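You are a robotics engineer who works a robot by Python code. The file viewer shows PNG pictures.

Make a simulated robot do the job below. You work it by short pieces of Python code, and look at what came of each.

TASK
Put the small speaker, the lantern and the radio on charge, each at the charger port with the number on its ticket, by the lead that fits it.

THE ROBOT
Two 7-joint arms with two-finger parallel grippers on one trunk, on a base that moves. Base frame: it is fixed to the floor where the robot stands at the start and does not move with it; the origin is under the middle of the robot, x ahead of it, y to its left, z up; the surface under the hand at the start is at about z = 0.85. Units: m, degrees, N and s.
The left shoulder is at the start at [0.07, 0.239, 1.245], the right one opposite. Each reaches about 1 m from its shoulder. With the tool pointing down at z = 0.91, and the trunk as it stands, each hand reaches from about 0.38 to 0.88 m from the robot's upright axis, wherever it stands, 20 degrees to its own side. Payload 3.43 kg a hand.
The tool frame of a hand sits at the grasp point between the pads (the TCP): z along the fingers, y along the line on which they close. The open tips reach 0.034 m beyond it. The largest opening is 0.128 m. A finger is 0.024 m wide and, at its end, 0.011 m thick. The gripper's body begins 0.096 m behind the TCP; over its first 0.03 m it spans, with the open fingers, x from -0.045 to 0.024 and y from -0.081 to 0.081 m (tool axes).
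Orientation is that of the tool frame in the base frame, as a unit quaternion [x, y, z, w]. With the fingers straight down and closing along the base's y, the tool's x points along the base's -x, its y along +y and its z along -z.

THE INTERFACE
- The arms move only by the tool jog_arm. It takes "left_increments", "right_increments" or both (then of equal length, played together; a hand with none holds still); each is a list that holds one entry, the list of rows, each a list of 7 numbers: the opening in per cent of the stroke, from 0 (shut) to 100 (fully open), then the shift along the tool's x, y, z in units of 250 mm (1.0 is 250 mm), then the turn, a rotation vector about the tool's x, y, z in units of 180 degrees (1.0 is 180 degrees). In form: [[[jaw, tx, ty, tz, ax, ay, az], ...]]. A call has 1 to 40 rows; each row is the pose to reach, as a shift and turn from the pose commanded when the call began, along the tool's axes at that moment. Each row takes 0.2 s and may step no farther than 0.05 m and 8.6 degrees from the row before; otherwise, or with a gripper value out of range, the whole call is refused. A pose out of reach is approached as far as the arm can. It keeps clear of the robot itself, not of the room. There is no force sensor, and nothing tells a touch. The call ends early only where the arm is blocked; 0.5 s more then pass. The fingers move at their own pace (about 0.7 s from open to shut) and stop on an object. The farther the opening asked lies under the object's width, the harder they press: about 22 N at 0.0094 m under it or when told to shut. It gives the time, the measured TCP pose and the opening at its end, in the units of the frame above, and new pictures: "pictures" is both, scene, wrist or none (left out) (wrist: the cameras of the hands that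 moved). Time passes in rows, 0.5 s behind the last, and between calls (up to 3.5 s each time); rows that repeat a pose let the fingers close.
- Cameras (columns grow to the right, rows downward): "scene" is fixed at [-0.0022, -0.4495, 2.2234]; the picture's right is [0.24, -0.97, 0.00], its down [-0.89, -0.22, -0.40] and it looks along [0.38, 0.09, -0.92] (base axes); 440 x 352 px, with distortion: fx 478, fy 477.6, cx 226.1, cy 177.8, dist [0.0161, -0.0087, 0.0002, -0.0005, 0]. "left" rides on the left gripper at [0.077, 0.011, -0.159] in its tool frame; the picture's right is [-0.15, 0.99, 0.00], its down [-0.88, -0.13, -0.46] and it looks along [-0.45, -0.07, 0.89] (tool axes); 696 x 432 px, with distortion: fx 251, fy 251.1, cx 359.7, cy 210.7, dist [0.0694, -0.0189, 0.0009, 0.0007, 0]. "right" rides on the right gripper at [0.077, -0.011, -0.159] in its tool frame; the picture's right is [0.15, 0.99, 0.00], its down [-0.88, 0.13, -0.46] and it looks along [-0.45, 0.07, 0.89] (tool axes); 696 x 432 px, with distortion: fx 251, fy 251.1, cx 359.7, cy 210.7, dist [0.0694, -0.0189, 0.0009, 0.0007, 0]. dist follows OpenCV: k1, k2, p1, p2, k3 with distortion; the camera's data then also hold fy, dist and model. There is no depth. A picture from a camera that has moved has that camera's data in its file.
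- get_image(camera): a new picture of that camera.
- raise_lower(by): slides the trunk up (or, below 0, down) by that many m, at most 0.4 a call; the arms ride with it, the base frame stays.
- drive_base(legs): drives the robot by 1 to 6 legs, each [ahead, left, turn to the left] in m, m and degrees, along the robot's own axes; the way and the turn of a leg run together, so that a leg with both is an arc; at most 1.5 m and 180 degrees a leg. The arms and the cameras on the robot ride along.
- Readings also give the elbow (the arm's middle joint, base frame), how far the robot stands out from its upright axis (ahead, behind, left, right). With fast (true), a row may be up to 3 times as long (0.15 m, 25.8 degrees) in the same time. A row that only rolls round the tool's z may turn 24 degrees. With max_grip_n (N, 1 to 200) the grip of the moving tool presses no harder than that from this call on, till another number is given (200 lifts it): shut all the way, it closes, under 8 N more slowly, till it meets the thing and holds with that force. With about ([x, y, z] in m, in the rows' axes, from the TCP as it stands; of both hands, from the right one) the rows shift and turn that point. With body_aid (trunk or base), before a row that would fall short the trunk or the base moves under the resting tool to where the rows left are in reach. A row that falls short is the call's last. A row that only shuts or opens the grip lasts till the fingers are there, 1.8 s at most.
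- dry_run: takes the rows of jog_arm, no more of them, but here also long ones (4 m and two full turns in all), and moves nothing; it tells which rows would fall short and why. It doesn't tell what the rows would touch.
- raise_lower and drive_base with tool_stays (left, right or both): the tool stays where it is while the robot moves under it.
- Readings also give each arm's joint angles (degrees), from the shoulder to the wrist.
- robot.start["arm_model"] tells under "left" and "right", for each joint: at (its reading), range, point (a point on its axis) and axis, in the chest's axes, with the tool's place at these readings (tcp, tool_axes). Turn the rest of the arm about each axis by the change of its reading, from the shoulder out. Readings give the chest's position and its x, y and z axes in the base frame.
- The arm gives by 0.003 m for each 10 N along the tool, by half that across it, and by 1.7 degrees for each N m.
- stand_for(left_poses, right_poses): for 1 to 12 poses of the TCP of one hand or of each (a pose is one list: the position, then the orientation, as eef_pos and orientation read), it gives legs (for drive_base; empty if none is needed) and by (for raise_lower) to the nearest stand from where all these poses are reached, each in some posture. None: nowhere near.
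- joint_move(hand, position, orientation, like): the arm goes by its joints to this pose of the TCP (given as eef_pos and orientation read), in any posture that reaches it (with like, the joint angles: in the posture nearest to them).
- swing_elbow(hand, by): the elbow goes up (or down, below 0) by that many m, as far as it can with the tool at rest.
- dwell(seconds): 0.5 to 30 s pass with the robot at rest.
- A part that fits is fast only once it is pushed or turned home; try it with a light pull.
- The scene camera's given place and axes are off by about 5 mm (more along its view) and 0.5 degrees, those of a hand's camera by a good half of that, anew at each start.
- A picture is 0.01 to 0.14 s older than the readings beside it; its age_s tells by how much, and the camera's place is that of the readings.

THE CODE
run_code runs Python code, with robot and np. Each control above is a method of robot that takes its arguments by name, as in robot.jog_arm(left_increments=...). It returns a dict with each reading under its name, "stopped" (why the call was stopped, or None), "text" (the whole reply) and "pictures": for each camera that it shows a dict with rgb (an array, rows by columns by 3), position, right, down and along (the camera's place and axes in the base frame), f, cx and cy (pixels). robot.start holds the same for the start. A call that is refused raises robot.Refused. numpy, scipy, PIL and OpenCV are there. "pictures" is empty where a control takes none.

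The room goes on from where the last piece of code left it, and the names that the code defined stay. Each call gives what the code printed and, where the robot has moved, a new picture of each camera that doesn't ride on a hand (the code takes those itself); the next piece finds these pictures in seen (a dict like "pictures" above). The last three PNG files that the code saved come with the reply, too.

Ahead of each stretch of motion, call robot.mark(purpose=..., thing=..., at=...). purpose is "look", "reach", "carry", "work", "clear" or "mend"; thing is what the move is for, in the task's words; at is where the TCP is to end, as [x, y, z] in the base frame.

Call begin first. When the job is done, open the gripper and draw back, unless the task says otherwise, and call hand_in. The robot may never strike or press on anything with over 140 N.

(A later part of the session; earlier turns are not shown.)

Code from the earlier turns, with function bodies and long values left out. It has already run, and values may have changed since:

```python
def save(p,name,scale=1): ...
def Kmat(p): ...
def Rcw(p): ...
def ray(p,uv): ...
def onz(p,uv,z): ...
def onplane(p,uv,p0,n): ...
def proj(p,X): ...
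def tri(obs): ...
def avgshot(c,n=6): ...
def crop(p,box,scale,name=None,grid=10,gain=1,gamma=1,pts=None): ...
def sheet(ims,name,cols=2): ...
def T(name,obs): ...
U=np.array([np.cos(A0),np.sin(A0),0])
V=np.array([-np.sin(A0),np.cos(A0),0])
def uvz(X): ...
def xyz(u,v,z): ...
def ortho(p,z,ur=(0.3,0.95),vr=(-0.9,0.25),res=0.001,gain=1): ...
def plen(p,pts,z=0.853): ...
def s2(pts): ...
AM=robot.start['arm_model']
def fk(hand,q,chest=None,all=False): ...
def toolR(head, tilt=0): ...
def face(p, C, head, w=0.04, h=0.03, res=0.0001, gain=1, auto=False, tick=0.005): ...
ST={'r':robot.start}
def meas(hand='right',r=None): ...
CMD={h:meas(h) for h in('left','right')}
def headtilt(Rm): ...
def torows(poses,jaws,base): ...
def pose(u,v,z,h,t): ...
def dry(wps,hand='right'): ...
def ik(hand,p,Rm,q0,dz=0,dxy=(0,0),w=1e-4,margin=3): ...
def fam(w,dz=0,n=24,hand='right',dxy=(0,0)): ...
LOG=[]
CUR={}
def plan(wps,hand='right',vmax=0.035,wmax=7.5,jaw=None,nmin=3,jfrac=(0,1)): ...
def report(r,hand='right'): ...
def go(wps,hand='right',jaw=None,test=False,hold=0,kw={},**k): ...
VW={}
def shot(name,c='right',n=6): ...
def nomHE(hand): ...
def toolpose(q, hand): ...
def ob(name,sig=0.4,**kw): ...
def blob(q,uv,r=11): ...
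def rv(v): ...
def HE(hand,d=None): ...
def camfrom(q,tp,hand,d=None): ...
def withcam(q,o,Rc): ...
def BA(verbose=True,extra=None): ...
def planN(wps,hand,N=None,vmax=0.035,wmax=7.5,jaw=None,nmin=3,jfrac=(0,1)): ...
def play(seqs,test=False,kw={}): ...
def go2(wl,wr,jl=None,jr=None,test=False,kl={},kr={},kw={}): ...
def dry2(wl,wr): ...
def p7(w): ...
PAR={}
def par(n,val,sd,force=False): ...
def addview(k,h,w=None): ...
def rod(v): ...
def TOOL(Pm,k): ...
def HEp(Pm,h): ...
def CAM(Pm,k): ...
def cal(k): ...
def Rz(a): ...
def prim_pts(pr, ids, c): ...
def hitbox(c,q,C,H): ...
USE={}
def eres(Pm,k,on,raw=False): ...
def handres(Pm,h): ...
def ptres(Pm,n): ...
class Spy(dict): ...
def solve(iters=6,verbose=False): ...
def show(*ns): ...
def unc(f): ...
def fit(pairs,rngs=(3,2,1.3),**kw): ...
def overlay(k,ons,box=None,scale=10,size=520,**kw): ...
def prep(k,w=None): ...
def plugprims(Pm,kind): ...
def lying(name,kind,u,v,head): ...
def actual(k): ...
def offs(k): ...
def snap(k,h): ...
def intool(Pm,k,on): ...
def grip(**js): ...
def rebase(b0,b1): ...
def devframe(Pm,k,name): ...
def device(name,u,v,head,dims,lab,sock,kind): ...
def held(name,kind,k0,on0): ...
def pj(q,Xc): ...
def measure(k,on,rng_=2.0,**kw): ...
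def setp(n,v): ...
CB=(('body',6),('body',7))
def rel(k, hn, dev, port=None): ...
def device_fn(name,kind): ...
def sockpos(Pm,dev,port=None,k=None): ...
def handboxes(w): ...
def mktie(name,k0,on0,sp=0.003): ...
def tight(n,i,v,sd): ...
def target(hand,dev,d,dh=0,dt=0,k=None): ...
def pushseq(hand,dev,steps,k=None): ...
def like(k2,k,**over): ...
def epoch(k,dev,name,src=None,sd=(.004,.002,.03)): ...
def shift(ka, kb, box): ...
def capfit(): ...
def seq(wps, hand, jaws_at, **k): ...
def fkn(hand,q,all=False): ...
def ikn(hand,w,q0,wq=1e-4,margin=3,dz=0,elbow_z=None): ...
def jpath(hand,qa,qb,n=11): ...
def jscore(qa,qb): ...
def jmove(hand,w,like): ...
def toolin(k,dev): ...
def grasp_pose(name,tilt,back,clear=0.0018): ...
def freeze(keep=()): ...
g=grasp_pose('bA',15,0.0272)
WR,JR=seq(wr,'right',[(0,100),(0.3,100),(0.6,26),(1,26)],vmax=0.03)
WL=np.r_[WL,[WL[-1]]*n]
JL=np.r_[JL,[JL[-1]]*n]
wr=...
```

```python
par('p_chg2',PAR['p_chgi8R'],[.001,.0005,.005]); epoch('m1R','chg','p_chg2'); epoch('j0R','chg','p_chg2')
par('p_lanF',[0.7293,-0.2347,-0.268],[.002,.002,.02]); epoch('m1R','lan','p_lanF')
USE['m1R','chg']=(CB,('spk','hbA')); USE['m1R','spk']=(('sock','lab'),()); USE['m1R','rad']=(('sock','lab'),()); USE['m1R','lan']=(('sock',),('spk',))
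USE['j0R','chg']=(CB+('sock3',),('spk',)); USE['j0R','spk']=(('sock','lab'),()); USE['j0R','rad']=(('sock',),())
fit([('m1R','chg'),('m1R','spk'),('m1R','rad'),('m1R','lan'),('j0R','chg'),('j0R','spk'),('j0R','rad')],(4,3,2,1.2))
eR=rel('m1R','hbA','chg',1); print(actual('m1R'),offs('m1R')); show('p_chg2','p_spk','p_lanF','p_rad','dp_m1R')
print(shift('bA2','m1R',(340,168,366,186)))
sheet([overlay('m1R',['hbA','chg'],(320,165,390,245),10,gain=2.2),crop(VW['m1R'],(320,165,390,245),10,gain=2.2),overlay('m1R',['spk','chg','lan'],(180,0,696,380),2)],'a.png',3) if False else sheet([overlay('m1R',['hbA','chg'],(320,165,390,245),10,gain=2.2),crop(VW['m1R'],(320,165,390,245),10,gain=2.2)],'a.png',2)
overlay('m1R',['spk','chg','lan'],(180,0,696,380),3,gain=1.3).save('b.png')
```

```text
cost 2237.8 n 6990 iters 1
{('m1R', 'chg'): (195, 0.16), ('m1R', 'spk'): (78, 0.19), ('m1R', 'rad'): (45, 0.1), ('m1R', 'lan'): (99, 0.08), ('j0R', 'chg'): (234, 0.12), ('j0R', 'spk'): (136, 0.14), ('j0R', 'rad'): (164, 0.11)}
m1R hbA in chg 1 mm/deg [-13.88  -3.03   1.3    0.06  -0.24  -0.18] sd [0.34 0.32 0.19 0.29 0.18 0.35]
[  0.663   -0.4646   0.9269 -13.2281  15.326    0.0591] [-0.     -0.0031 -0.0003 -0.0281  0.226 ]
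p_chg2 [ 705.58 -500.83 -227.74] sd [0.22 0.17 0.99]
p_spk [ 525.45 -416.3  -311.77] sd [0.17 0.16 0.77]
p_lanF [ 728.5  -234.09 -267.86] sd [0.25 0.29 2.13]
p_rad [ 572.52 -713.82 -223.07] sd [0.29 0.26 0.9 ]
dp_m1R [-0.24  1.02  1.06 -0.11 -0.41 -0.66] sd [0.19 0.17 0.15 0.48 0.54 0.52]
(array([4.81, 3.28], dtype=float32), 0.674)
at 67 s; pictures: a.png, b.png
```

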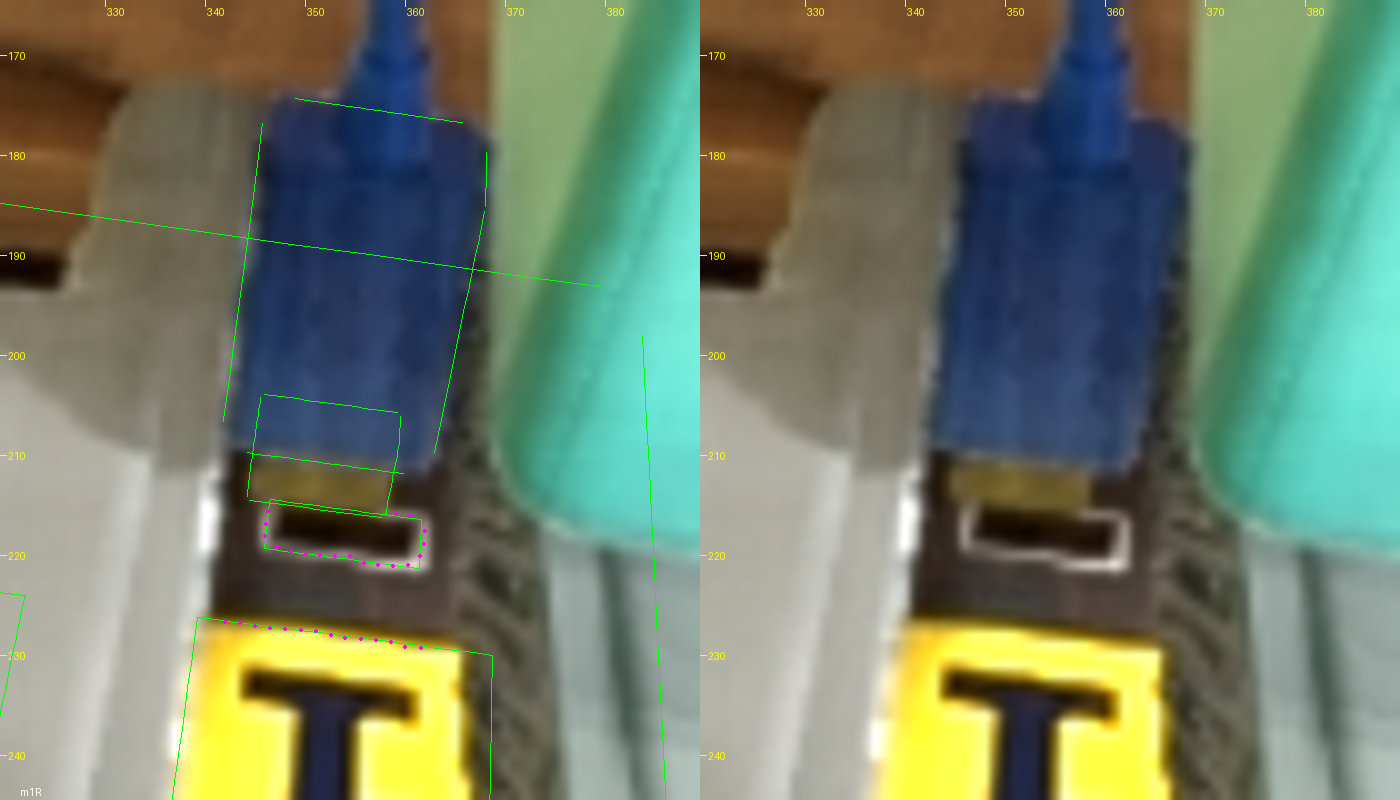

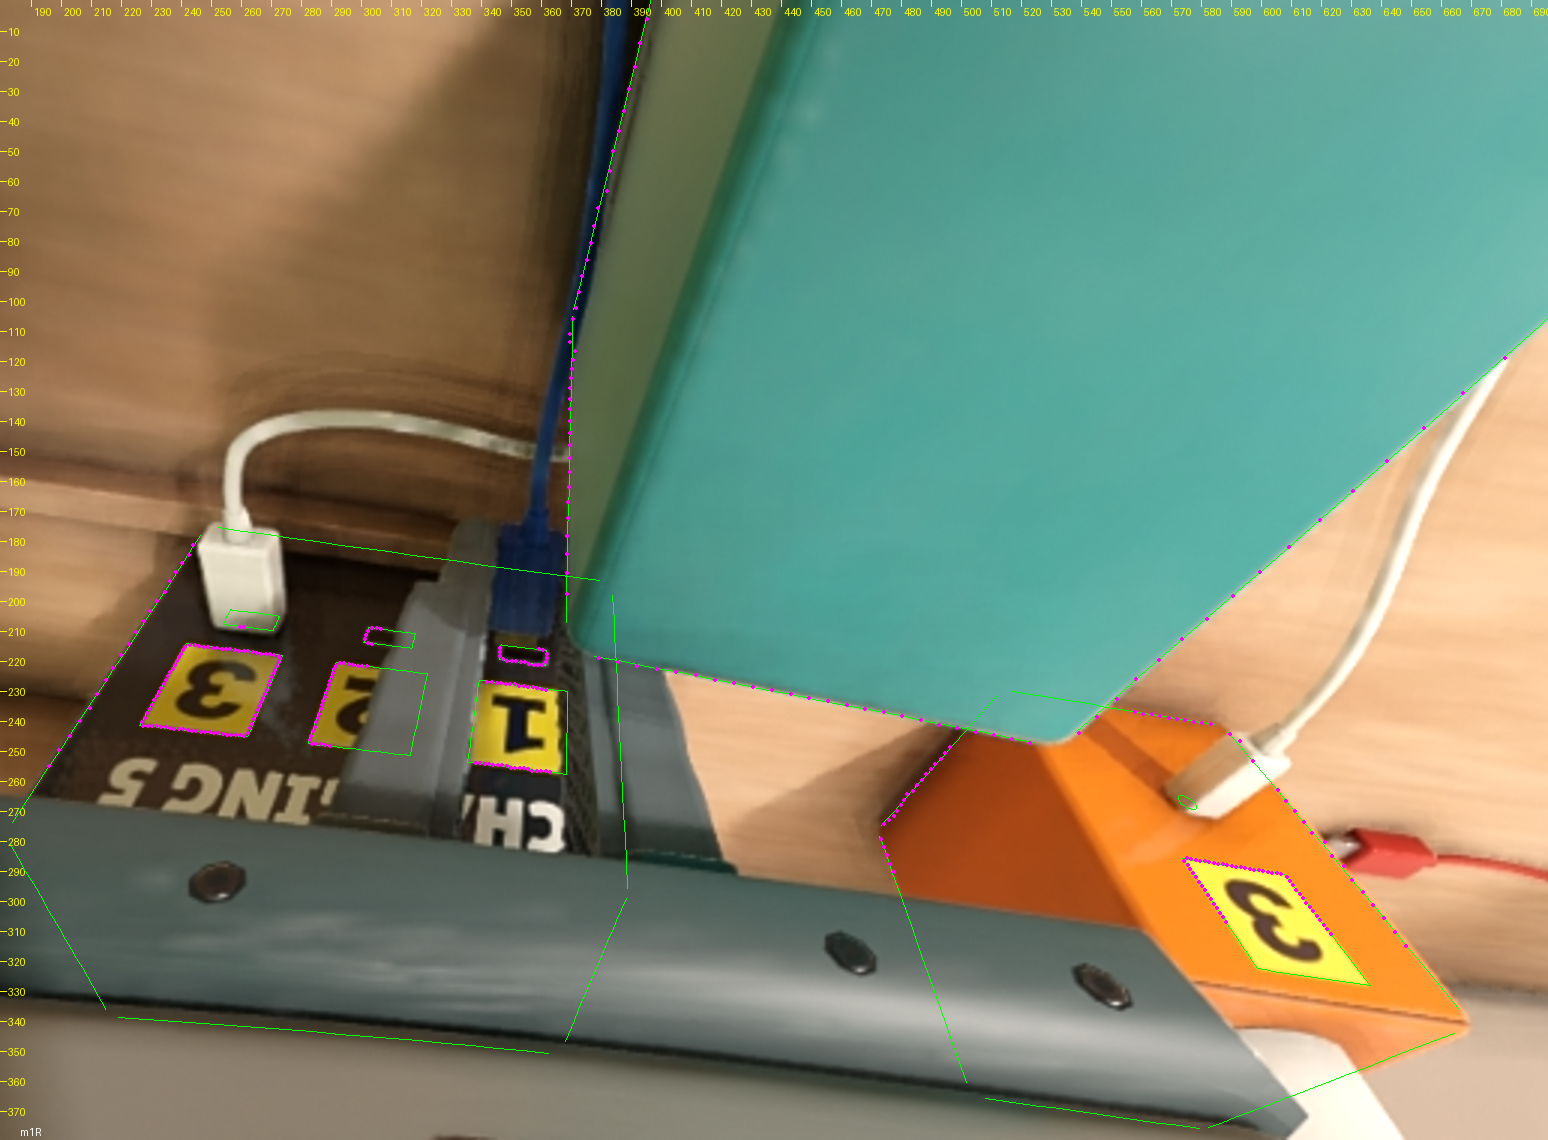

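```python
robot.mark(purpose='work',thing='blue lead, plug into port 1',at=list(xyz(0.678,-0.461,0.926)))
r=play({'right':pushseq('right','chg',[[1.0,1.0,-0.6],[2.6,2.2,-1.25],[3.8,2.7,-1.5]])})
snap('m2R','right'); epoch('m2R','chg','p_chg2'); epoch('m2R','lan','p_lanF')
pairs=like('m2R','m1R',chg=(CB+('sock3',('sock1',3)),('spk','hbA')))
USE['m1R','hbA']=((),('spk',)); fit(pairs+[('m1R','hbA')],(3,2,1.2))
eR=rel('m2R','hbA','chg',1); print(offs('m2R')); show('h_hbA')
sheet([overlay('m2R',['hbA','chg'],(335,195,370,230),20,gain=2.5),crop(VW['m2R'],(335,195,370,230),20,gain=2.5)],'a.png',2)
```

```text
t=67.9 stopped None | meas uvz [ 0.6681 -0.4601  0.9268] head/tilt/roll [-13.2   15.26   0.03] | cmd [  0.6668  -0.4588   0.9257 -13.2     15.1   ] | grip 0.017 | q [85.4, 73.4, -99.2, 109.7, -108.7, 68.1, -125.9] elbow [0.1888, -0.7669, 1.2342] chest z 1.2487
cost 2354.2 n 7452 iters 1
{('m2R', 'chg'): (208, 0.14), ('m2R', 'spk'): (79, 0.13), ('m2R', 'rad'): (43, 0.08), ('m2R', 'lan'): (106, 0.06), ('m1R', 'hbA'): (26, 0.18)}
m2R hbA in chg 1 mm/deg [-9.74  1.49  0.19  0.05 -0.25 -0.17] sd [0.2  0.16 0.18 0.28 0.18 0.34]
[ 0.0003 -0.0013  0.     -0.0381  0.2245]
h_hbA [-18.81   0.02  37.71  -0.13  -0.18   0.08] sd [0.19 0.16 0.36 4.95 3.03 5.83]
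at 68 s; pictures: scene, a.png
```

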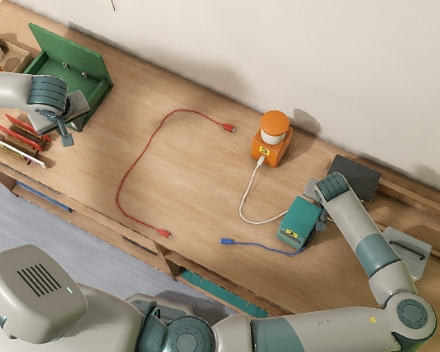

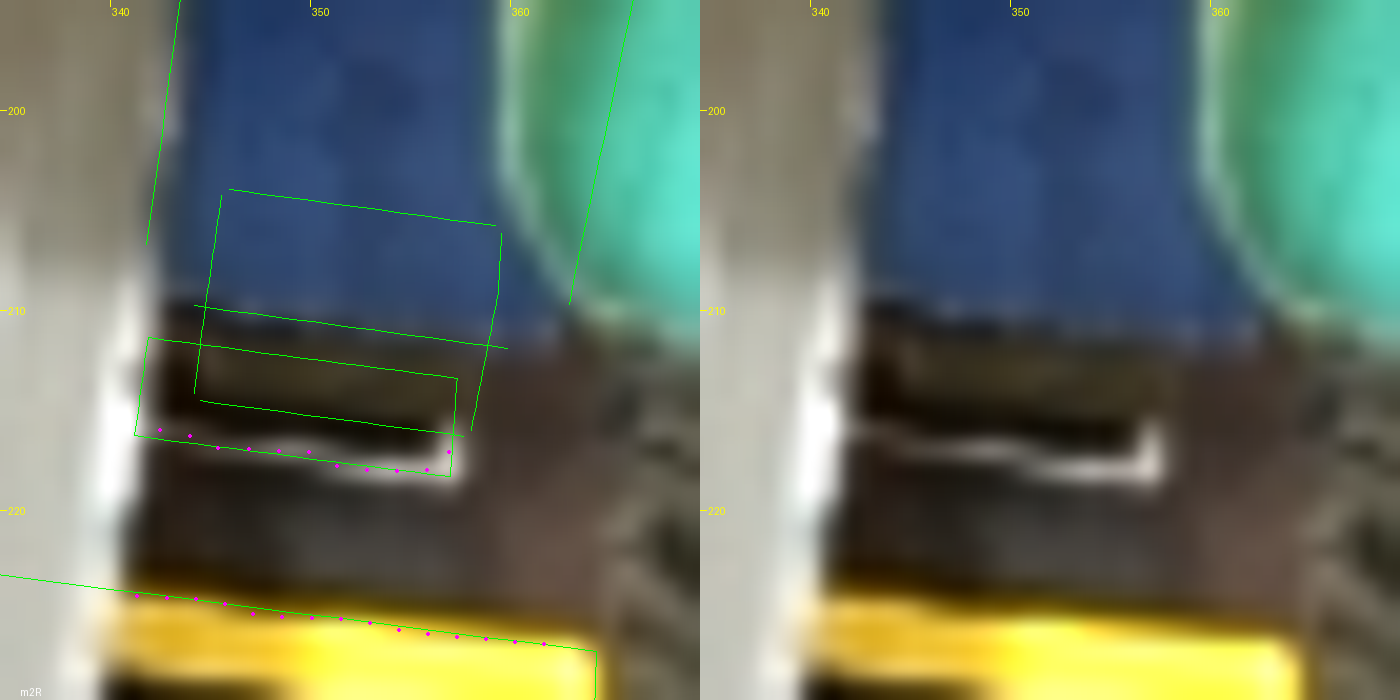

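```python
r=play({'right':pushseq('right','chg',[[0.2,-0.9,-0.2],[0.6,-1.4,-0.3],[1.3,-1.4,-0.3],[2.8,-1.4,-0.3],[4.6,-1.4,-0.3],[6.0,-1.4,-0.3]])})
snap('m3R','right'); epoch('m3R','chg','p_chg2'); epoch('m3R','lan','p_lanF')
pairs=like('m3R','m2R',chg=(CB+('sock3','sock1'),('spk','hbA')))
fit(pairs,(3,2,1.2))
eR=rel('m3R','hbA','chg',1); print(offs('m3R'))
sheet([overlay('m3R',['hbA','chg'],(335,195,370,230),20,gain=2.5),crop(VW['m3R'],(335,195,370,230),20,gain=2.5)],'a.png',2)
```

```text
t=69.3 stopped None | meas uvz [ 0.6702 -0.4604  0.9261] head/tilt/roll [-13.08  14.91   0.09] | cmd [  0.6728  -0.4601   0.9254 -13.2     15.1   ] | grip 0.017 | q [85.3, 72.9, -99.1, 108.5, -108.1, 68.2, -126.8] elbow [0.1947, -0.7641, 1.2305] chest z 1.248
cost 2453.5 n 7880 iters 1
{('m3R', 'chg'): (199, 0.12), ('m3R', 'spk'): (77, 0.12), ('m3R', 'rad'): (42, 0.1), ('m3R', 'lan'): (110, 0.07)}
m3R hbA in chg 1 mm/deg [-6.41  0.68 -0.43 -0.    0.12 -0.12] sd [0.2  0.16 0.18 0.28 0.18 0.34]
[-0.0022 -0.0007 -0.0001  0.0137 -0.1396]
at 69 s; pictures: scene, a.png
```

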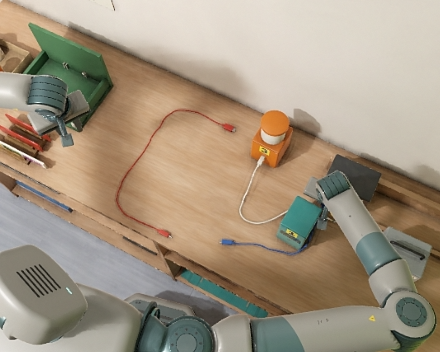

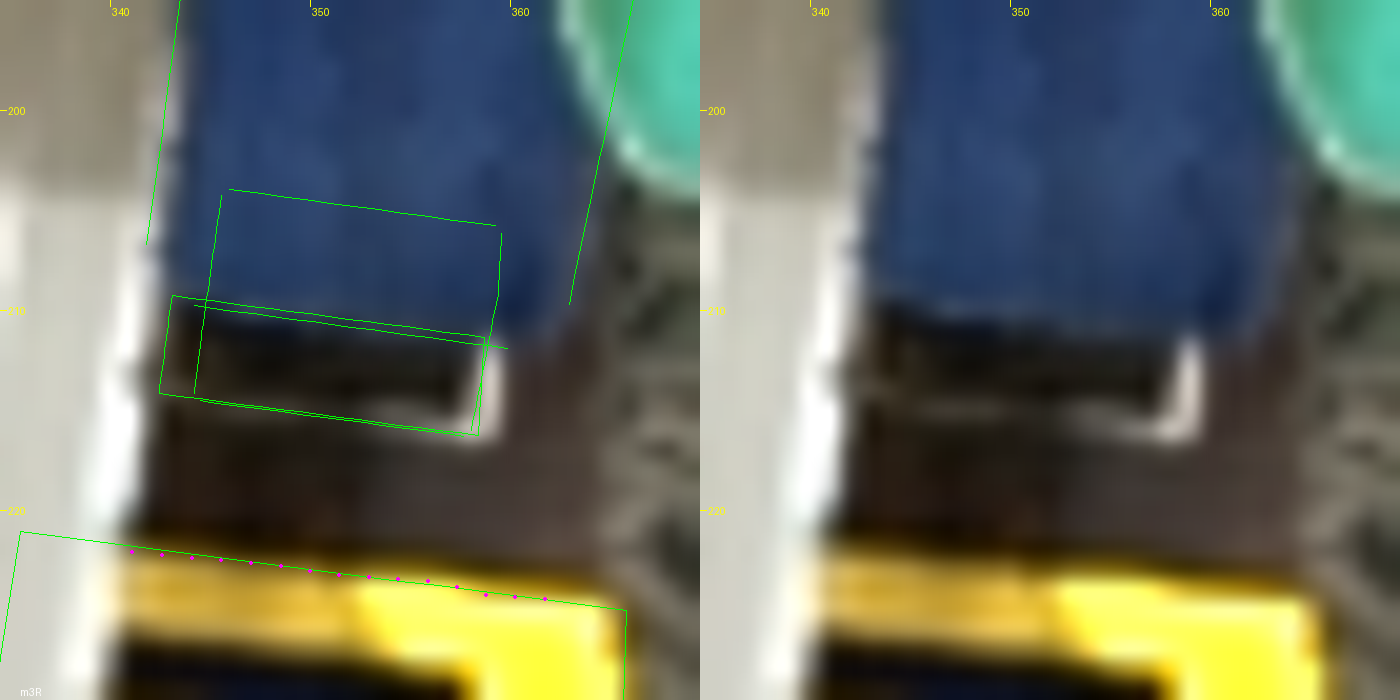

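```python
r=play({'right':pushseq('right','chg',[[0,-0.7,0],[0.8,-0.8,0.1],[2.0,-0.8,0.15],[3.2,-0.8,0.2],[4.0,-0.8,0.2]])})
snap('m4R','right'); epoch('m4R','chg','p_chg2'); epoch('m4R','lan','p_lanF')
pairs=like('m4R','m3R'); fit(pairs,(3,2,1.2))
eR=rel('m4R','hbA','chg',1); print(offs('m4R'))
sheet([overlay('m4R',['hbA','chg'],(335,195,370,230),20,gain=2.5),crop(VW['m4R'],(335,165,370,200),20,gain=2.5)],'a.png',2)
```

```text
t=70.4 stopped None | meas uvz [ 0.6719 -0.46    0.9267] head/tilt/roll [-13.32  14.58  -0.03] | cmd [  0.6768  -0.4608   0.9256 -13.2     15.1   ] | grip 0.017 | q [85.3, 72.6, -99.0, 107.8, -107.5, 68.3, -127.3] elbow [0.1963, -0.7615, 1.2321] chest z 1.248
cost 2544.3 n 8309 iters 1
{('m4R', 'chg'): (199, 0.11), ('m4R', 'spk'): (75, 0.11), ('m4R', 'rad'): (40, 0.12), ('m4R', 'lan'): (115, 0.07)}
m4R hbA in chg 1 mm/deg [-4.63  0.31 -0.39  0.    0.43 -0.13] sd [0.2  0.16 0.18 0.28 0.18 0.34]
[-0.0042 -0.0002 -0.0001 -0.0056 -0.4472]
at 70 s; pictures: scene, a.png
```

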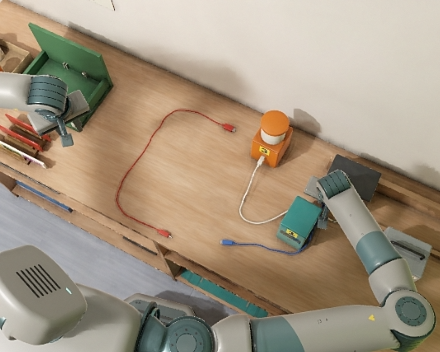

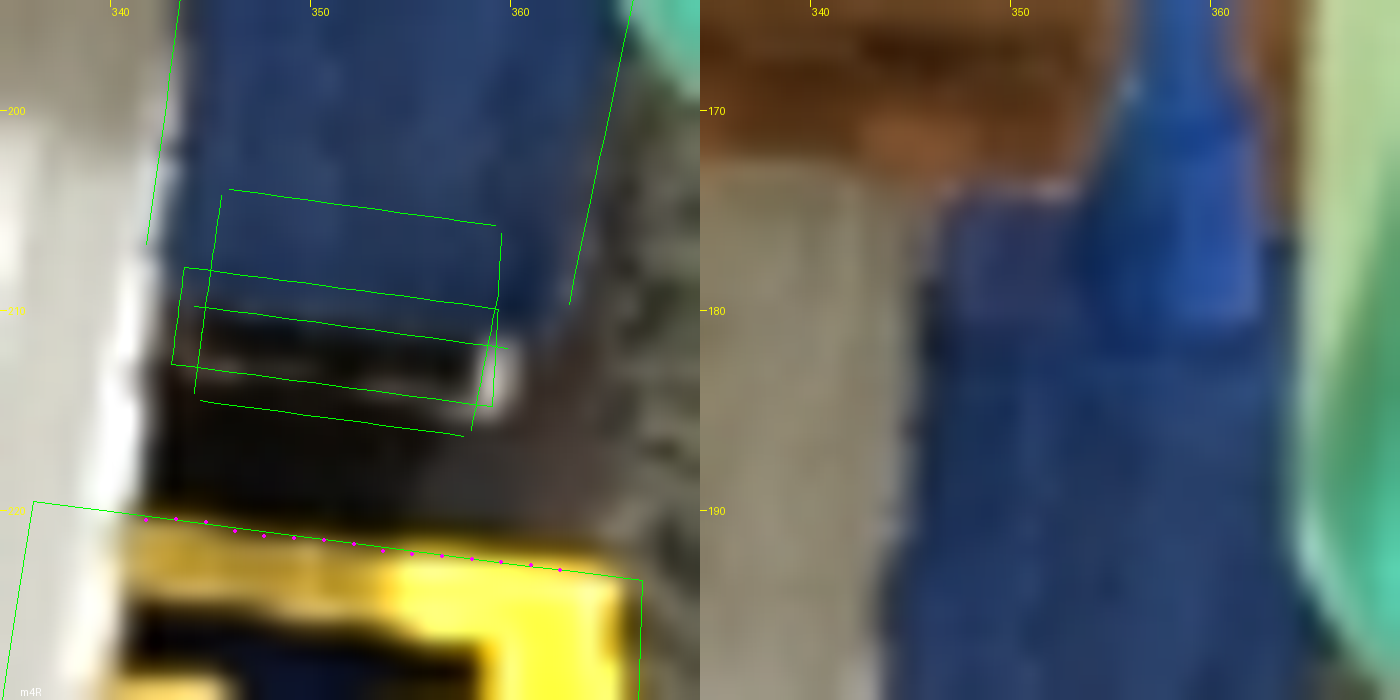

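```python
r=play({'right':pushseq('right','chg',[[dx,-0.2,0.1] for dx in(1.0,2.6,4.2,5.7,6.8,7.2)])})
snap('m5R','right'); epoch('m5R','chg','p_chg3',src='p_chg2',sd=(.001,.0005,.005)); epoch('m5R','lan','p_lanF')
pairs=like('m5R','m4R'); fit(pairs,(3,2,1.2))
eR=rel('m5R','hbA','chg',1); print(offs('m5R')); show('p_chg2','p_chg3'); print(shift('m2R','m5R',(338,168,358,184)))
sheet([overlay('m5R',['hbA','chg'],(335,195,370,230),20,gain=2.5),crop(VW['m5R'],(230,160,400,260),5,gain=2)],'a.png',2)
```

```text
t=71.9 stopped None | meas uvz [ 0.6784 -0.4599  0.9256] head/tilt/roll [-13.17  14.21   0.14] | cmd [  0.684   -0.461    0.9257 -13.2     15.1   ] | grip 0.017 | q [85.3, 71.8, -98.8, 106.1, -106.5, 68.5, -128.4] elbow [0.2015, -0.7592, 1.2319] chest z 1.2482
cost 2632.7 n 8759 iters 1
{('m5R', 'chg'): (208, 0.11), ('m5R', 'spk'): (72, 0.09), ('m5R', 'rad'): (38, 0.1), ('m5R', 'lan'): (132, 0.09)}
m5R hbA in chg 1 mm/deg [ 0.58  0.06 -0.32  0.06  0.9   0.22] sd [0.2  0.16 0.18 0.28 0.18 0.34]
[-0.0053  0.0001  0.0001 -0.0183 -0.9167]
p_chg2 [ 705.55 -500.84 -228.2 ] sd [0.2  0.15 0.73]
p_chg3 [ 706.   -500.41 -234.57] sd [0.21 0.15 1.06]
(array([ 0.65, -0.73], dtype=float32), 0.668)
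at 72 s; pictures: scene, a.png
```

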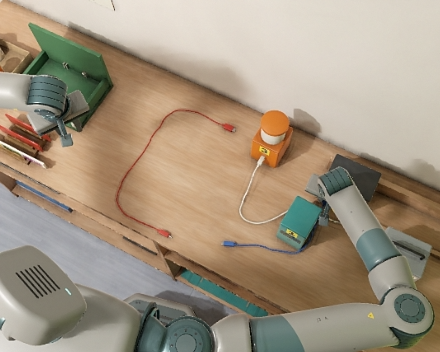

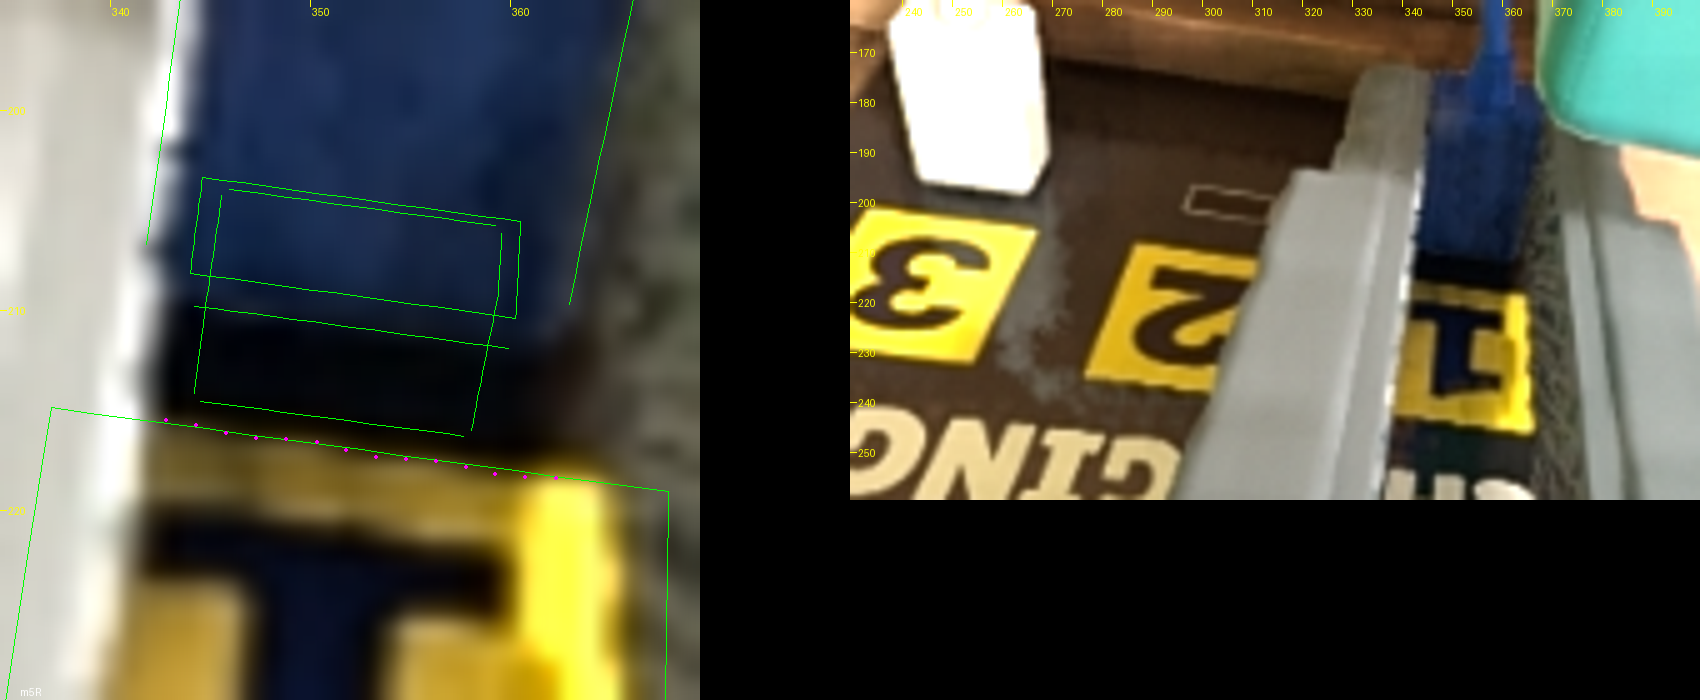

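```python
r=play({'right':pushseq('right','chg',[[-1.8,0,0],[-4.2,0,-.1],[-6.2,0,-.2],[-6.8,0,-.2]])})
snap('m6R','right'); epoch('m6R','chg','p_chg4',src='p_chg3',sd=(.001,.0005,.005)); epoch('m6R','lan','p_lanF')
pairs=like('m6R','m5R'); fit(pairs,(3,2,1.2))
eR=rel('m6R','hbA','chg',1); print(offs('m6R')); show('p_chg4')
c=cal('c2R'); print('baseboard foot',[np.round(uvz(onz(c,p,0.0)),2) for p in[(0,265),(70,210),(135,158)]])
print('table right end',[np.round(uvz(onz(c,p,0.849)),2) for p in[(181,259),(260,267)]])
c=cal('j0R'); print('table right end',[np.round(uvz(onz(c,p,0.849)),2) for p in[(5,5),(50,85),(130,200)]])
d=ray(c,(60,262)); o=c['position']; print('room corner on the back wall',np.round(uvz(o+d*(0.893-o@U)/(d@U)),2))
d=ray(c,(5,322)); print(np.round(uvz(o+d*(0.893-o@U)/(d@U)),2))
snap('S8','scene'); ortho(cal('S8'),0.855,(0.35,0.6),(-0.55,-0.15),0.0003).save('a.png')
```

```text
t=73.0 stopped None | meas uvz [ 0.6789 -0.4609  0.9261] head/tilt/roll [-13.19  15.14   0.13] | cmd [  0.6772  -0.461    0.9255 -13.2     15.1   ] | grip 0.017 | q [85.1, 72.5, -98.6, 107.5, -107.9, 67.9, -127.4] elbow [0.1957, -0.7642, 1.2298] chest z 1.2476
cost 2716.6 n 9204 iters 1
{('m6R', 'chg'): (209, 0.11), ('m6R', 'spk'): (73, 0.09), ('m6R', 'rad'): (38, 0.07), ('m6R', 'lan'): (125, 0.07)}
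m6R hbA in chg 1 mm/deg [ 0.49  0.04 -0.37  0.11 -0.11  0.31] sd [0.21 0.16 0.18 0.28 0.18 0.34]
[ 0.0009  0.0001 -0.0002  0.0208  0.0861]
p_chg4 [ 705.99 -500.41 -235.4 ] sd [0.2  0.14 1.06]
baseboard foot [array([-1.81, -2.76,  0.  ]), array([-0.94, -1.92,  0.  ]), array([-0.41, -1.4 ,  0.  ])]
table right end [array([ 0.36, -0.94,  0.85]), array([ 0.52, -0.93,  0.85])]
table right end [array([ 0.61, -0.94,  0.85]), array([ 0.69, -0.94,  0.85]), array([ 0.9 , -0.94,  0.85])]
room corner on the back wall [ 0.89 -0.94  0.99]
[ 0.89 -0.93  1.07]
at 73 s; pictures: scene, a.png
```

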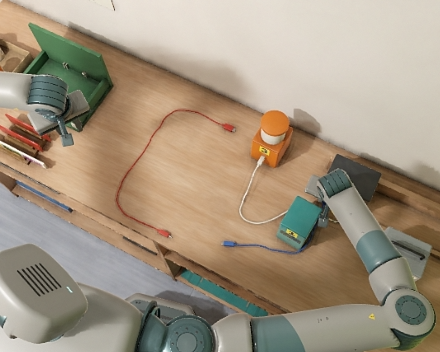

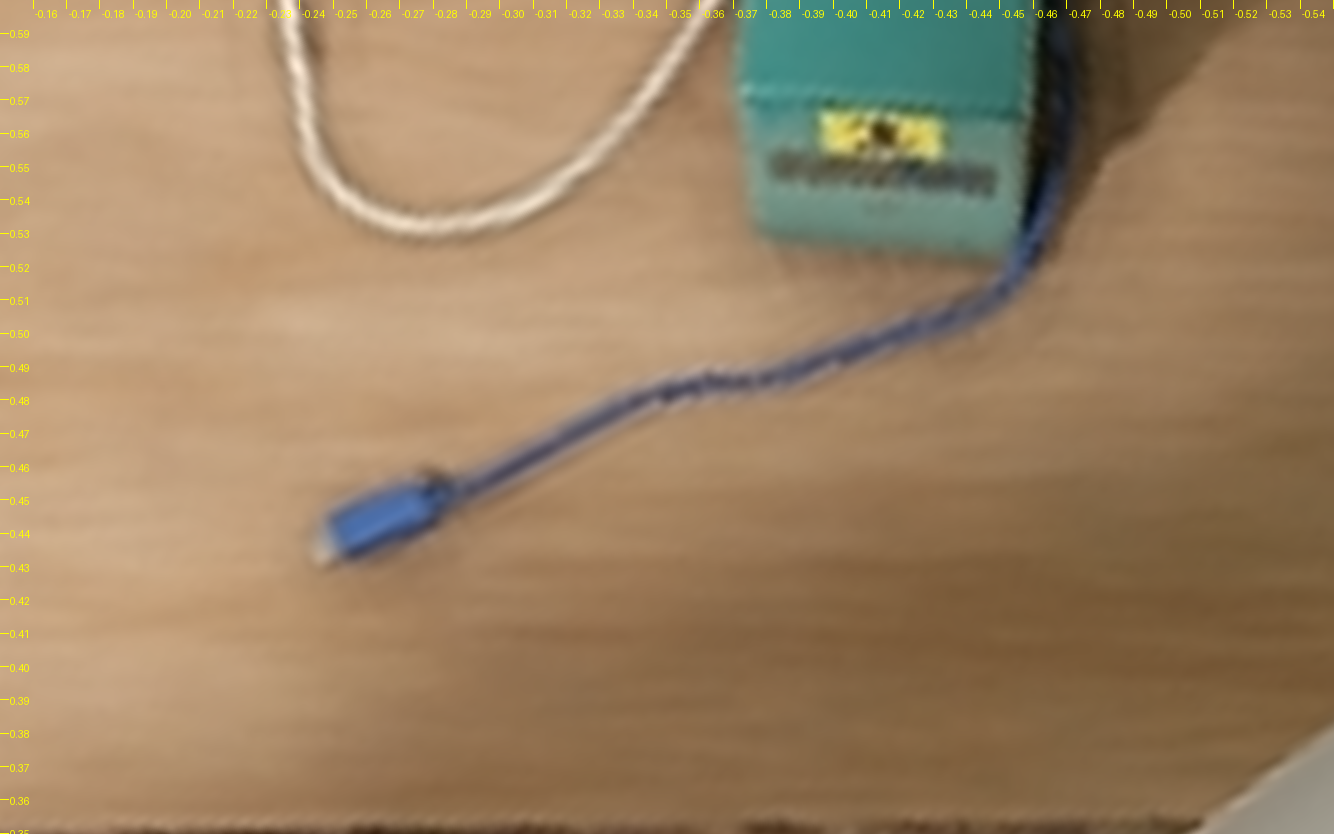

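```python
def onv(k,uv,v): c=cal(k); d=ray(c,uv); o=c['position']; return np.round(uvz(o+d*(v-o@V)/(d@V)),2)
print('green/dark boundary',[onv('c2R',p,-0.94) for p in[(0,292),(70,235),(142,175)]],[onv('c1R',p,-0.94) for p in[(155,208),(70,275),(0,330)]])
print('dark outer edge',[onv('c2R',p,-0.94) for p in[(0,265),(135,158)]],[onv('wD1',p,-0.94) for p in[(497,187),(532,258),(515,185),(551,257)]])
sheet([crop(VW['c1R'],(0,60,240,360),3,None,20),crop(VW['wD1'],(440,140,696,320),3,None,20),crop(VW['wA1'],(460,200,696,400),3,None,20),crop(VW['wD2'],(440,160,696,380),3,None,20)],'a.png',2)
```

```text
green/dark boundary [array([ 0.14, -0.94,  0.96]), array([ 0.14, -0.94,  0.83]), array([ 0.14, -0.94,  0.61])] [array([ 0.13, -0.94,  0.61]), array([ 0.1 , -0.94,  0.85]), array([ 0.08, -0.94,  0.98])]
dark outer edge [array([ 0.1 , -0.94,  0.91]), array([ 0.09, -0.94,  0.55])] [array([-0.97, -0.94,  0.01]), array([-0.95, -0.94,  0.58]), array([-0.79, -0.94,  0.13]), array([-0.8 , -0.94,  0.63])]
at 73 s; pictures: a.png
```

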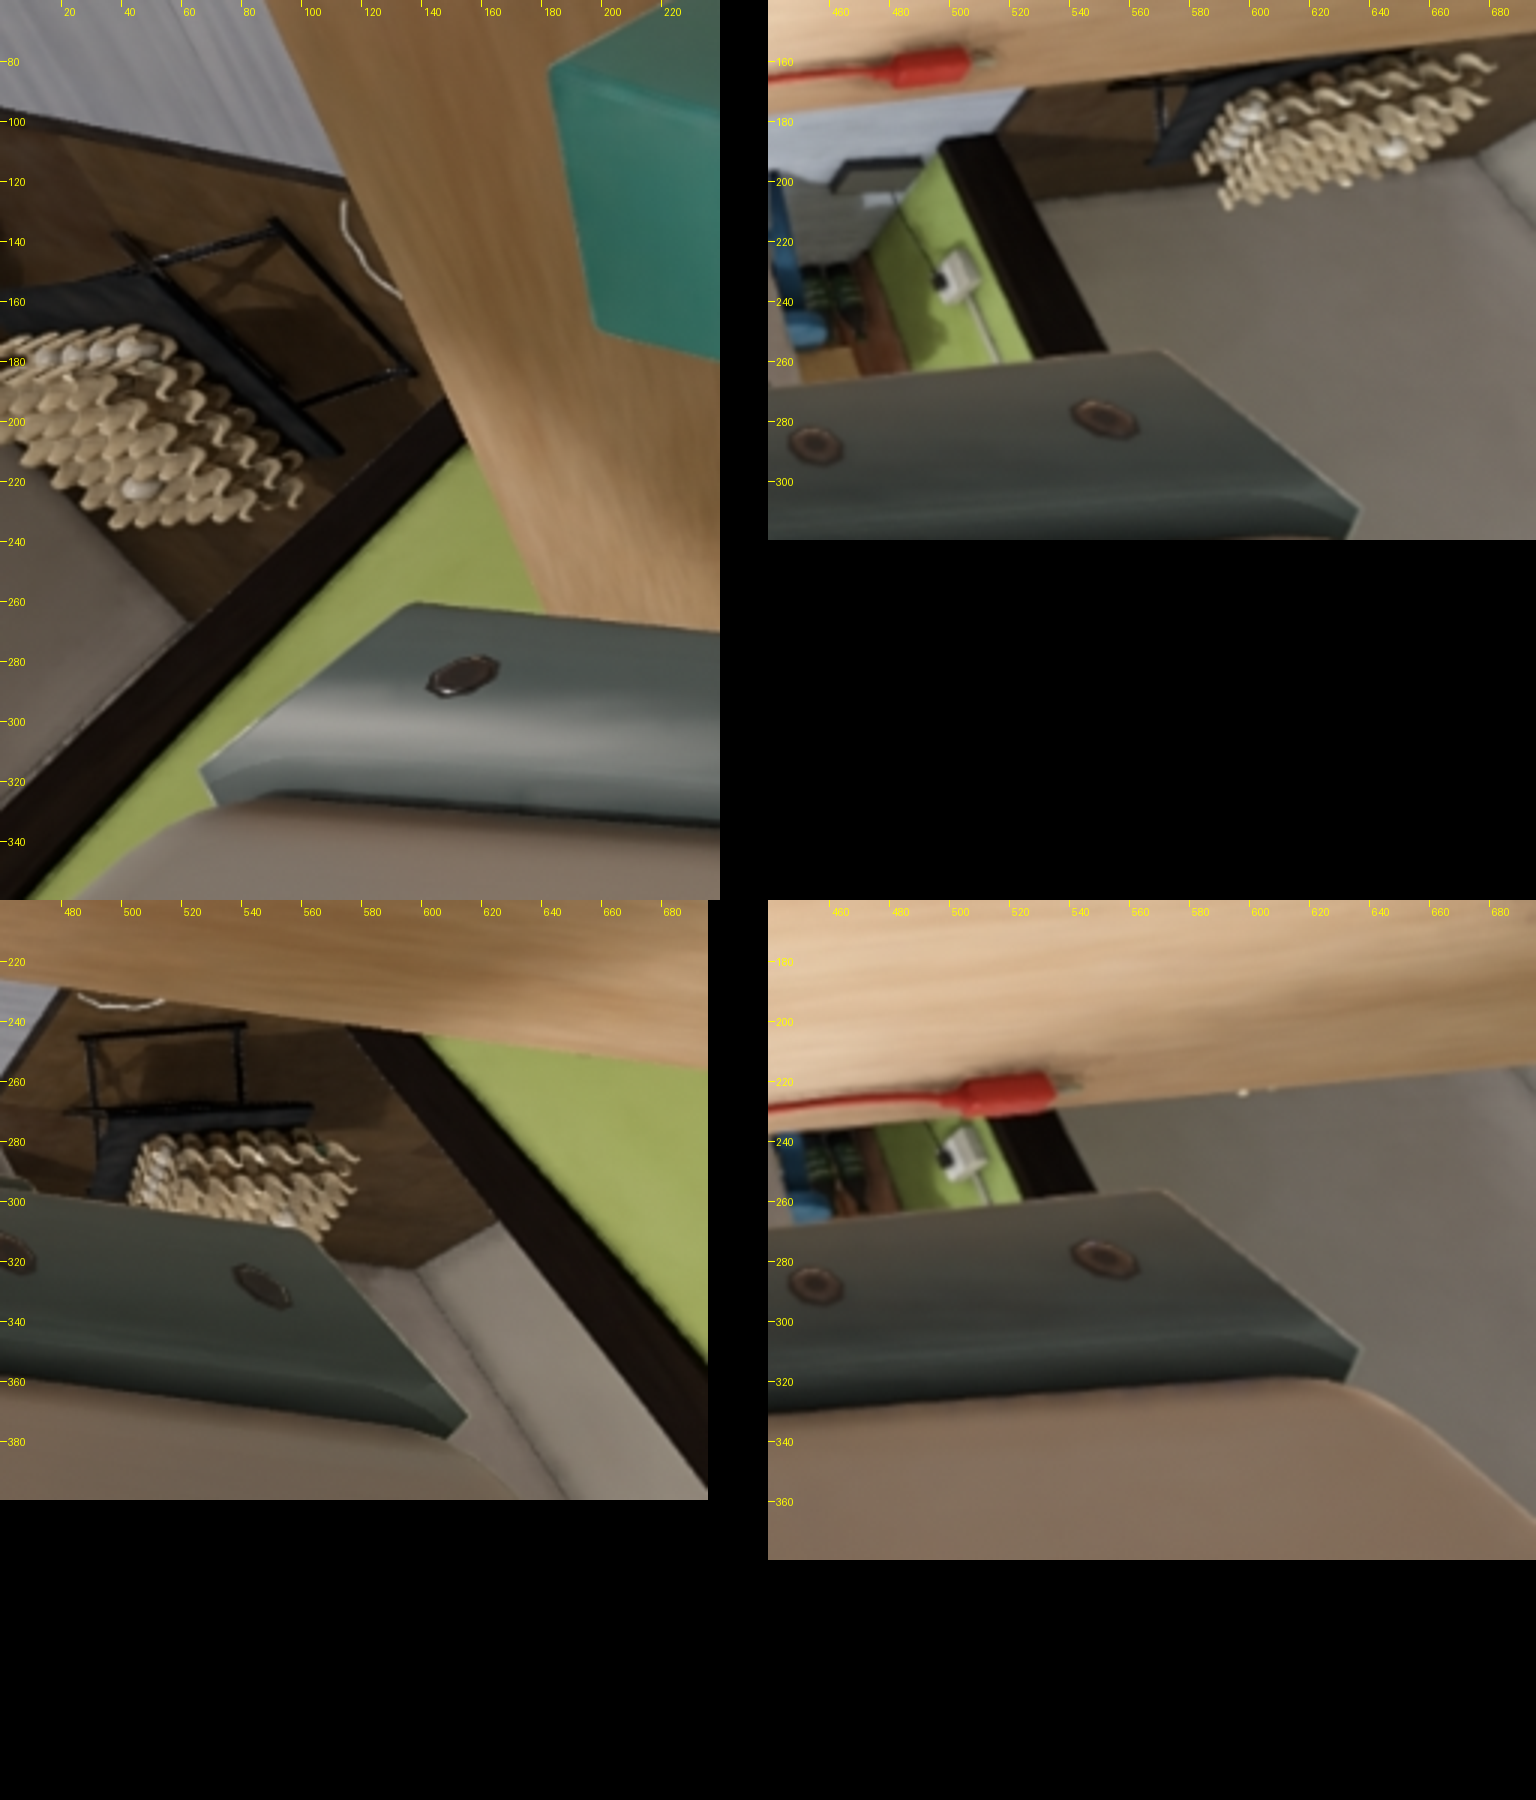

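```python
def chest_at(u,v,phi,z=1.245):
    Rr=Rz(np.radians(phi-14)); return {'chest position':xyz(u,v,z)+Rr@[0.0037,0,0],'chest axes':Rr.T}
def geo(hand,w,ch):
    p,Rm=pose(*w); W=p-0.2365*Rm[:,2]; C=np.array(ch['chest axes']).T; Sh=np.array(ch['chest position'])+C@np.array(AM[hand]['point'][1])
    d=W-Sh; D=np.linalg.norm(d); n=d/D; a,b=0.43,0.338; x=(a*a-b*b+D*D)/(2*D); rad=np.sqrt(max(a*a-x*x,0)); ce=Sh+x*n
    vmin=ce@V-rad*np.sqrt(1-(n@V)**2); lat=C[:,1]*(1 if hand=='left' else -1)
    j2=np.degrees(np.arcsin(np.clip(((ce-Sh)@lat+rad*np.sqrt(1-(n@lat)**2))/a,-1,1)))
    return D,j2,vmin
for k,h in(('i2L','left'),('bA1','right'),('m1R','right')):
    print(k,np.round(geo(h,actual(k)[:5],ST['r']),3))
Lp={'bD':(0.45,-0.278,0.886,100,25),'spk0':(0.455,-0.412,0.925,-18,25),'rA':(0.788,-0.069,0.887,-103,15),'via':(0.43,-0.3,0.92,-104,15),'p2':(0.68,-0.5,0.926,-13,15),'rD':(0.381,-0.067,0.886,-104,25),'via2':(0.44,-0.22,0.92,-104,25),'rad0':(0.50,-0.67,0.925,-13,25),'rad':(0.548,-0.67,0.925,-13,25)}
Rp={'spk':(0.59,-0.42,0.955,-18,-10),'idle':(0.69,-0.70,1.13,-13,0),'rad':(0.69,-0.675,0.92,-13,0)}
for u,v,phi,z in[(-0.01,-0.33,-17,1.245),(-0.01,-0.33,-17,1.33),(-0.01,-0.37,-14,1.32),(-0.01,-0.40,-10,1.32)]:
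    ch=chest_at(u,v,phi,z); print((u,v,phi,z))
    print('  L',{k:(round(g[0],2),round(g[1])) for k,w in Lp.items() for g in[geo('left',w,ch)]})
    print('  R',{k:(round(g[0],3),round(g[1]),round(g[2],2)) for k,w in Rp.items() for g in[geo('right',w,ch)]})
print(uvz(np.r_[ST['r']['chest position']]),ST['r']['stands out'])
```

```text
i2L [  0.662 -19.153  -0.246]
bA1 [ 0.702  6.226 -0.286]
m1R [ 0.501 69.748 -0.699]
(-0.01, -0.33, -17, 1.245)
  L {'bD': (np.float64(0.46), 28), 'spk0': (np.float64(0.38), 16), 'rA': (np.float64(0.68), 50), 'via': (np.float64(0.34), 46), 'p2': (np.float64(0.63), 10), 'rD': (np.float64(0.33), 87), 'via2': (np.float64(0.33), 67), 'rad0': (np.float64(0.63), -15), 'rad': (np.float64(0.65), -14)}
  R {'spk': (np.float64(0.665), -4, np.float64(-0.67)), 'idle': (np.float64(0.724), 10, np.float64(-0.77)), 'rad': (np.float64(0.715), 10, np.float64(-0.77))}
(-0.01, -0.33, -17, 1.33)
  L {'bD': (np.float64(0.5), 26), 'spk0': (np.float64(0.41), 17), 'rA': (np.float64(0.7), 46), 'via': (np.float64(0.37), 45), 'p2': (np.float64(0.65), 8), 'rD': (np.float64(0.37), 85), 'via2': (np.float64(0.37), 64), 'rad0': (np.float64(0.65), -15), 'rad': (np.float64(0.67), -15)}
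  R {'spk': (np.float64(0.678), -5, np.float64(-0.66)), 'idle': (np.float64(0.715), 12, np.float64(-0.78)), 'rad': (np.float64(0.731), 7, np.float64(-0.75))}
(-0.01, -0.37, -14, 1.32)
  L {'bD': (np.float64(0.49), 29), 'spk0': (np.float64(0.39), 20), 'rA': (np.float64(0.72), 44), 'via': (np.float64(0.37), 48), 'p2': (np.float64(0.63), 10), 'rD': (np.float64(0.39), 87), 'via2': (np.float64(0.38), 66), 'rad0': (np.float64(0.62), -13), 'rad': (np.float64(0.64), -12)}
  R {'spk': (np.float64(0.674), -5, np.float64(-0.68)), 'idle': (np.float64(0.697), 15, np.float64(-0.82)), 'rad': (np.float64(0.712), 10, np.float64(-0.79))}
(-0.01, -0.4, -10, 1.32)
  L {'bD': (np.float64(0.49), 28), 'spk0': (np.float64(0.39), 20), 'rA': (np.float64(0.74), 37), 'via': (np.float64(0.38), 48), 'p2': (np.float64(0.63), 8), 'rD': (np.float64(0.41), 85), 'via2': (np.float64(0.39), 65), 'rad0': (np.float64(0.61), -13), 'rad': (np.float64(0.63), -13)}
  R {'spk': (np.float64(0.667), -3, np.float64(-0.69)), 'idle': (np.float64(0.677), 19, np.float64(-0.86)), 'rad': (np.float64(0.693), 15, np.float64(-0.83))}
[ 0.0027 -0.1286  1.2476] [0.602, 0.299, 0.564, 0.714]
at 73 s; pictures: none, as the robot has not moved
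```

```python
robot.mark(purpose='clear',thing='blue lead, plug in port 1',at=list(xyz(0.68,-0.54,1.10)))
r=grip(right=22)
r=go([(0.676,-0.461,0.99,-13.2,15),(0.676,-0.48,1.055,-14,10),(0.68,-0.54,1.10,-15,0)],jaw=100,jfrac=(0.55,1))
snap('n0R','right')
robot.mark(purpose='reach',thing='blue lead, speaker plug',at=list(xyz(0.45,-0.278,0.886)))
pre={h:meas(h) for h in('left','right')}
r=robot.drive_base(legs=[[-0.004,-0.223,-28.5]],tool_stays='right'); ST['r']=r; LOG.append(r); print(r['text'])
def resync(h):
    p,Rm=meas(h); hd,tl,ro=headtilt(Rm); CMD[h]=(p,Rm); CUR[h]=np.r_[uvz(p),hd,tl]; report(ST['r'],h)
resync('left'); resync('right'); print('chest',uvz(r['chest position']),np.degrees(np.arctan2(r['chest axes'][0][1],r['chest axes'][0][0])),'right elbow',uvz(r['right_elbow']))
snap('n1L','left'); snap('S9','scene'); save(VW['n0R'],'a.png',2); save(VW['n1L'],'b.png',2); save(VW['S9'],'c.png',3)
```

```text
t=73.6 stopped None | meas uvz [ 0.6772 -0.4609  0.9256] head/tilt/roll [-13.17  15.12   0.24] | cmd [  0.6772  -0.461    0.9255 -13.2     15.1   ] | grip 0.0281 | q [85.0, 72.6, -98.6, 107.4, -107.9, 67.8, -127.5] elbow [0.1975, -0.7629, 1.2315] chest z 1.249
t=75.9 stopped None | meas uvz [ 0.6793 -0.5388  1.1013] head/tilt/roll [-15.17  -0.14   0.21] | cmd [  0.68  -0.54   1.1  -15.     0.  ] | grip 0.1273 | q [103.9, 71.5, -93.6, 89.2, -85.6, 99.6, -146.9] elbow [0.2019, -0.7597, 1.2832] chest z 1.2423
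clock: 81.0
left_eef_pos: [0.4639, -0.3976, 1.1512]
left_orientation: [-0.141, 0.981, 0.017, 0.129]
left_grip_width: 0.028
left_joint angles: [118.5, 40.0, -102.3, 123.7, -81.0, 92.3, -54.6]
left_elbow: [0.478, -0.0859, 1.4083]
right_eef_pos: [0.5308, -0.6848, 1.1011]
right_orientation: [0.134, 0.991, 0.002, 0.0]
right_grip_width: 0.1273
right_joint angles: [98.4, 9.1, -90.0, 64.8, -83.0, 94.4, -137.1]
right_elbow: [0.2084, -0.8115, 1.3093]
trunk travel left (down, up): [-0.726, 0.214]
robot x, y, heading: [-0.0924, -0.3351, -28.5]
stands out: [0.768, 0.299, 0.567, 0.346]
chest position: [-0.0845, -0.3346, 1.2458]
chest axes: [[0.8785, -0.4778, -0.0045], [0.4778, 0.8785, -0.0012], [0.0046, -0.0011, 1.0]]
t=81.0 stopped None | meas uvz [ 0.5463 -0.2736  1.1512] head/tilt/roll [16.34 14.96 -0.17] | cmd [ 0.5463 -0.2736  1.1512 16.3355 14.9578] | grip 0.028 | q [118.5, 40.0, -102.3, 123.7, -81.0, 92.3, -54.6] elbow [0.478, -0.0859, 1.4083] chest z 1.2458
t=81.0 stopped None | meas uvz [ 0.6807 -0.536   1.1011] head/tilt/roll [-15.4   -0.03   0.23] | cmd [  0.6807  -0.536    1.1011 -15.4014  -0.0307] | grip 0.1273 | q [98.4, 9.1, -90.0, 64.8, -83.0, 94.4, -137.1] elbow [0.2084, -0.8115, 1.3093] chest z 1.2458
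chest [-0.001  -0.3451  1.2458] -28.54095650790668 right elbow [ 0.3985 -0.737   1.3093]
at 81 s; pictures: scene, a.png, b.png, c.png
```

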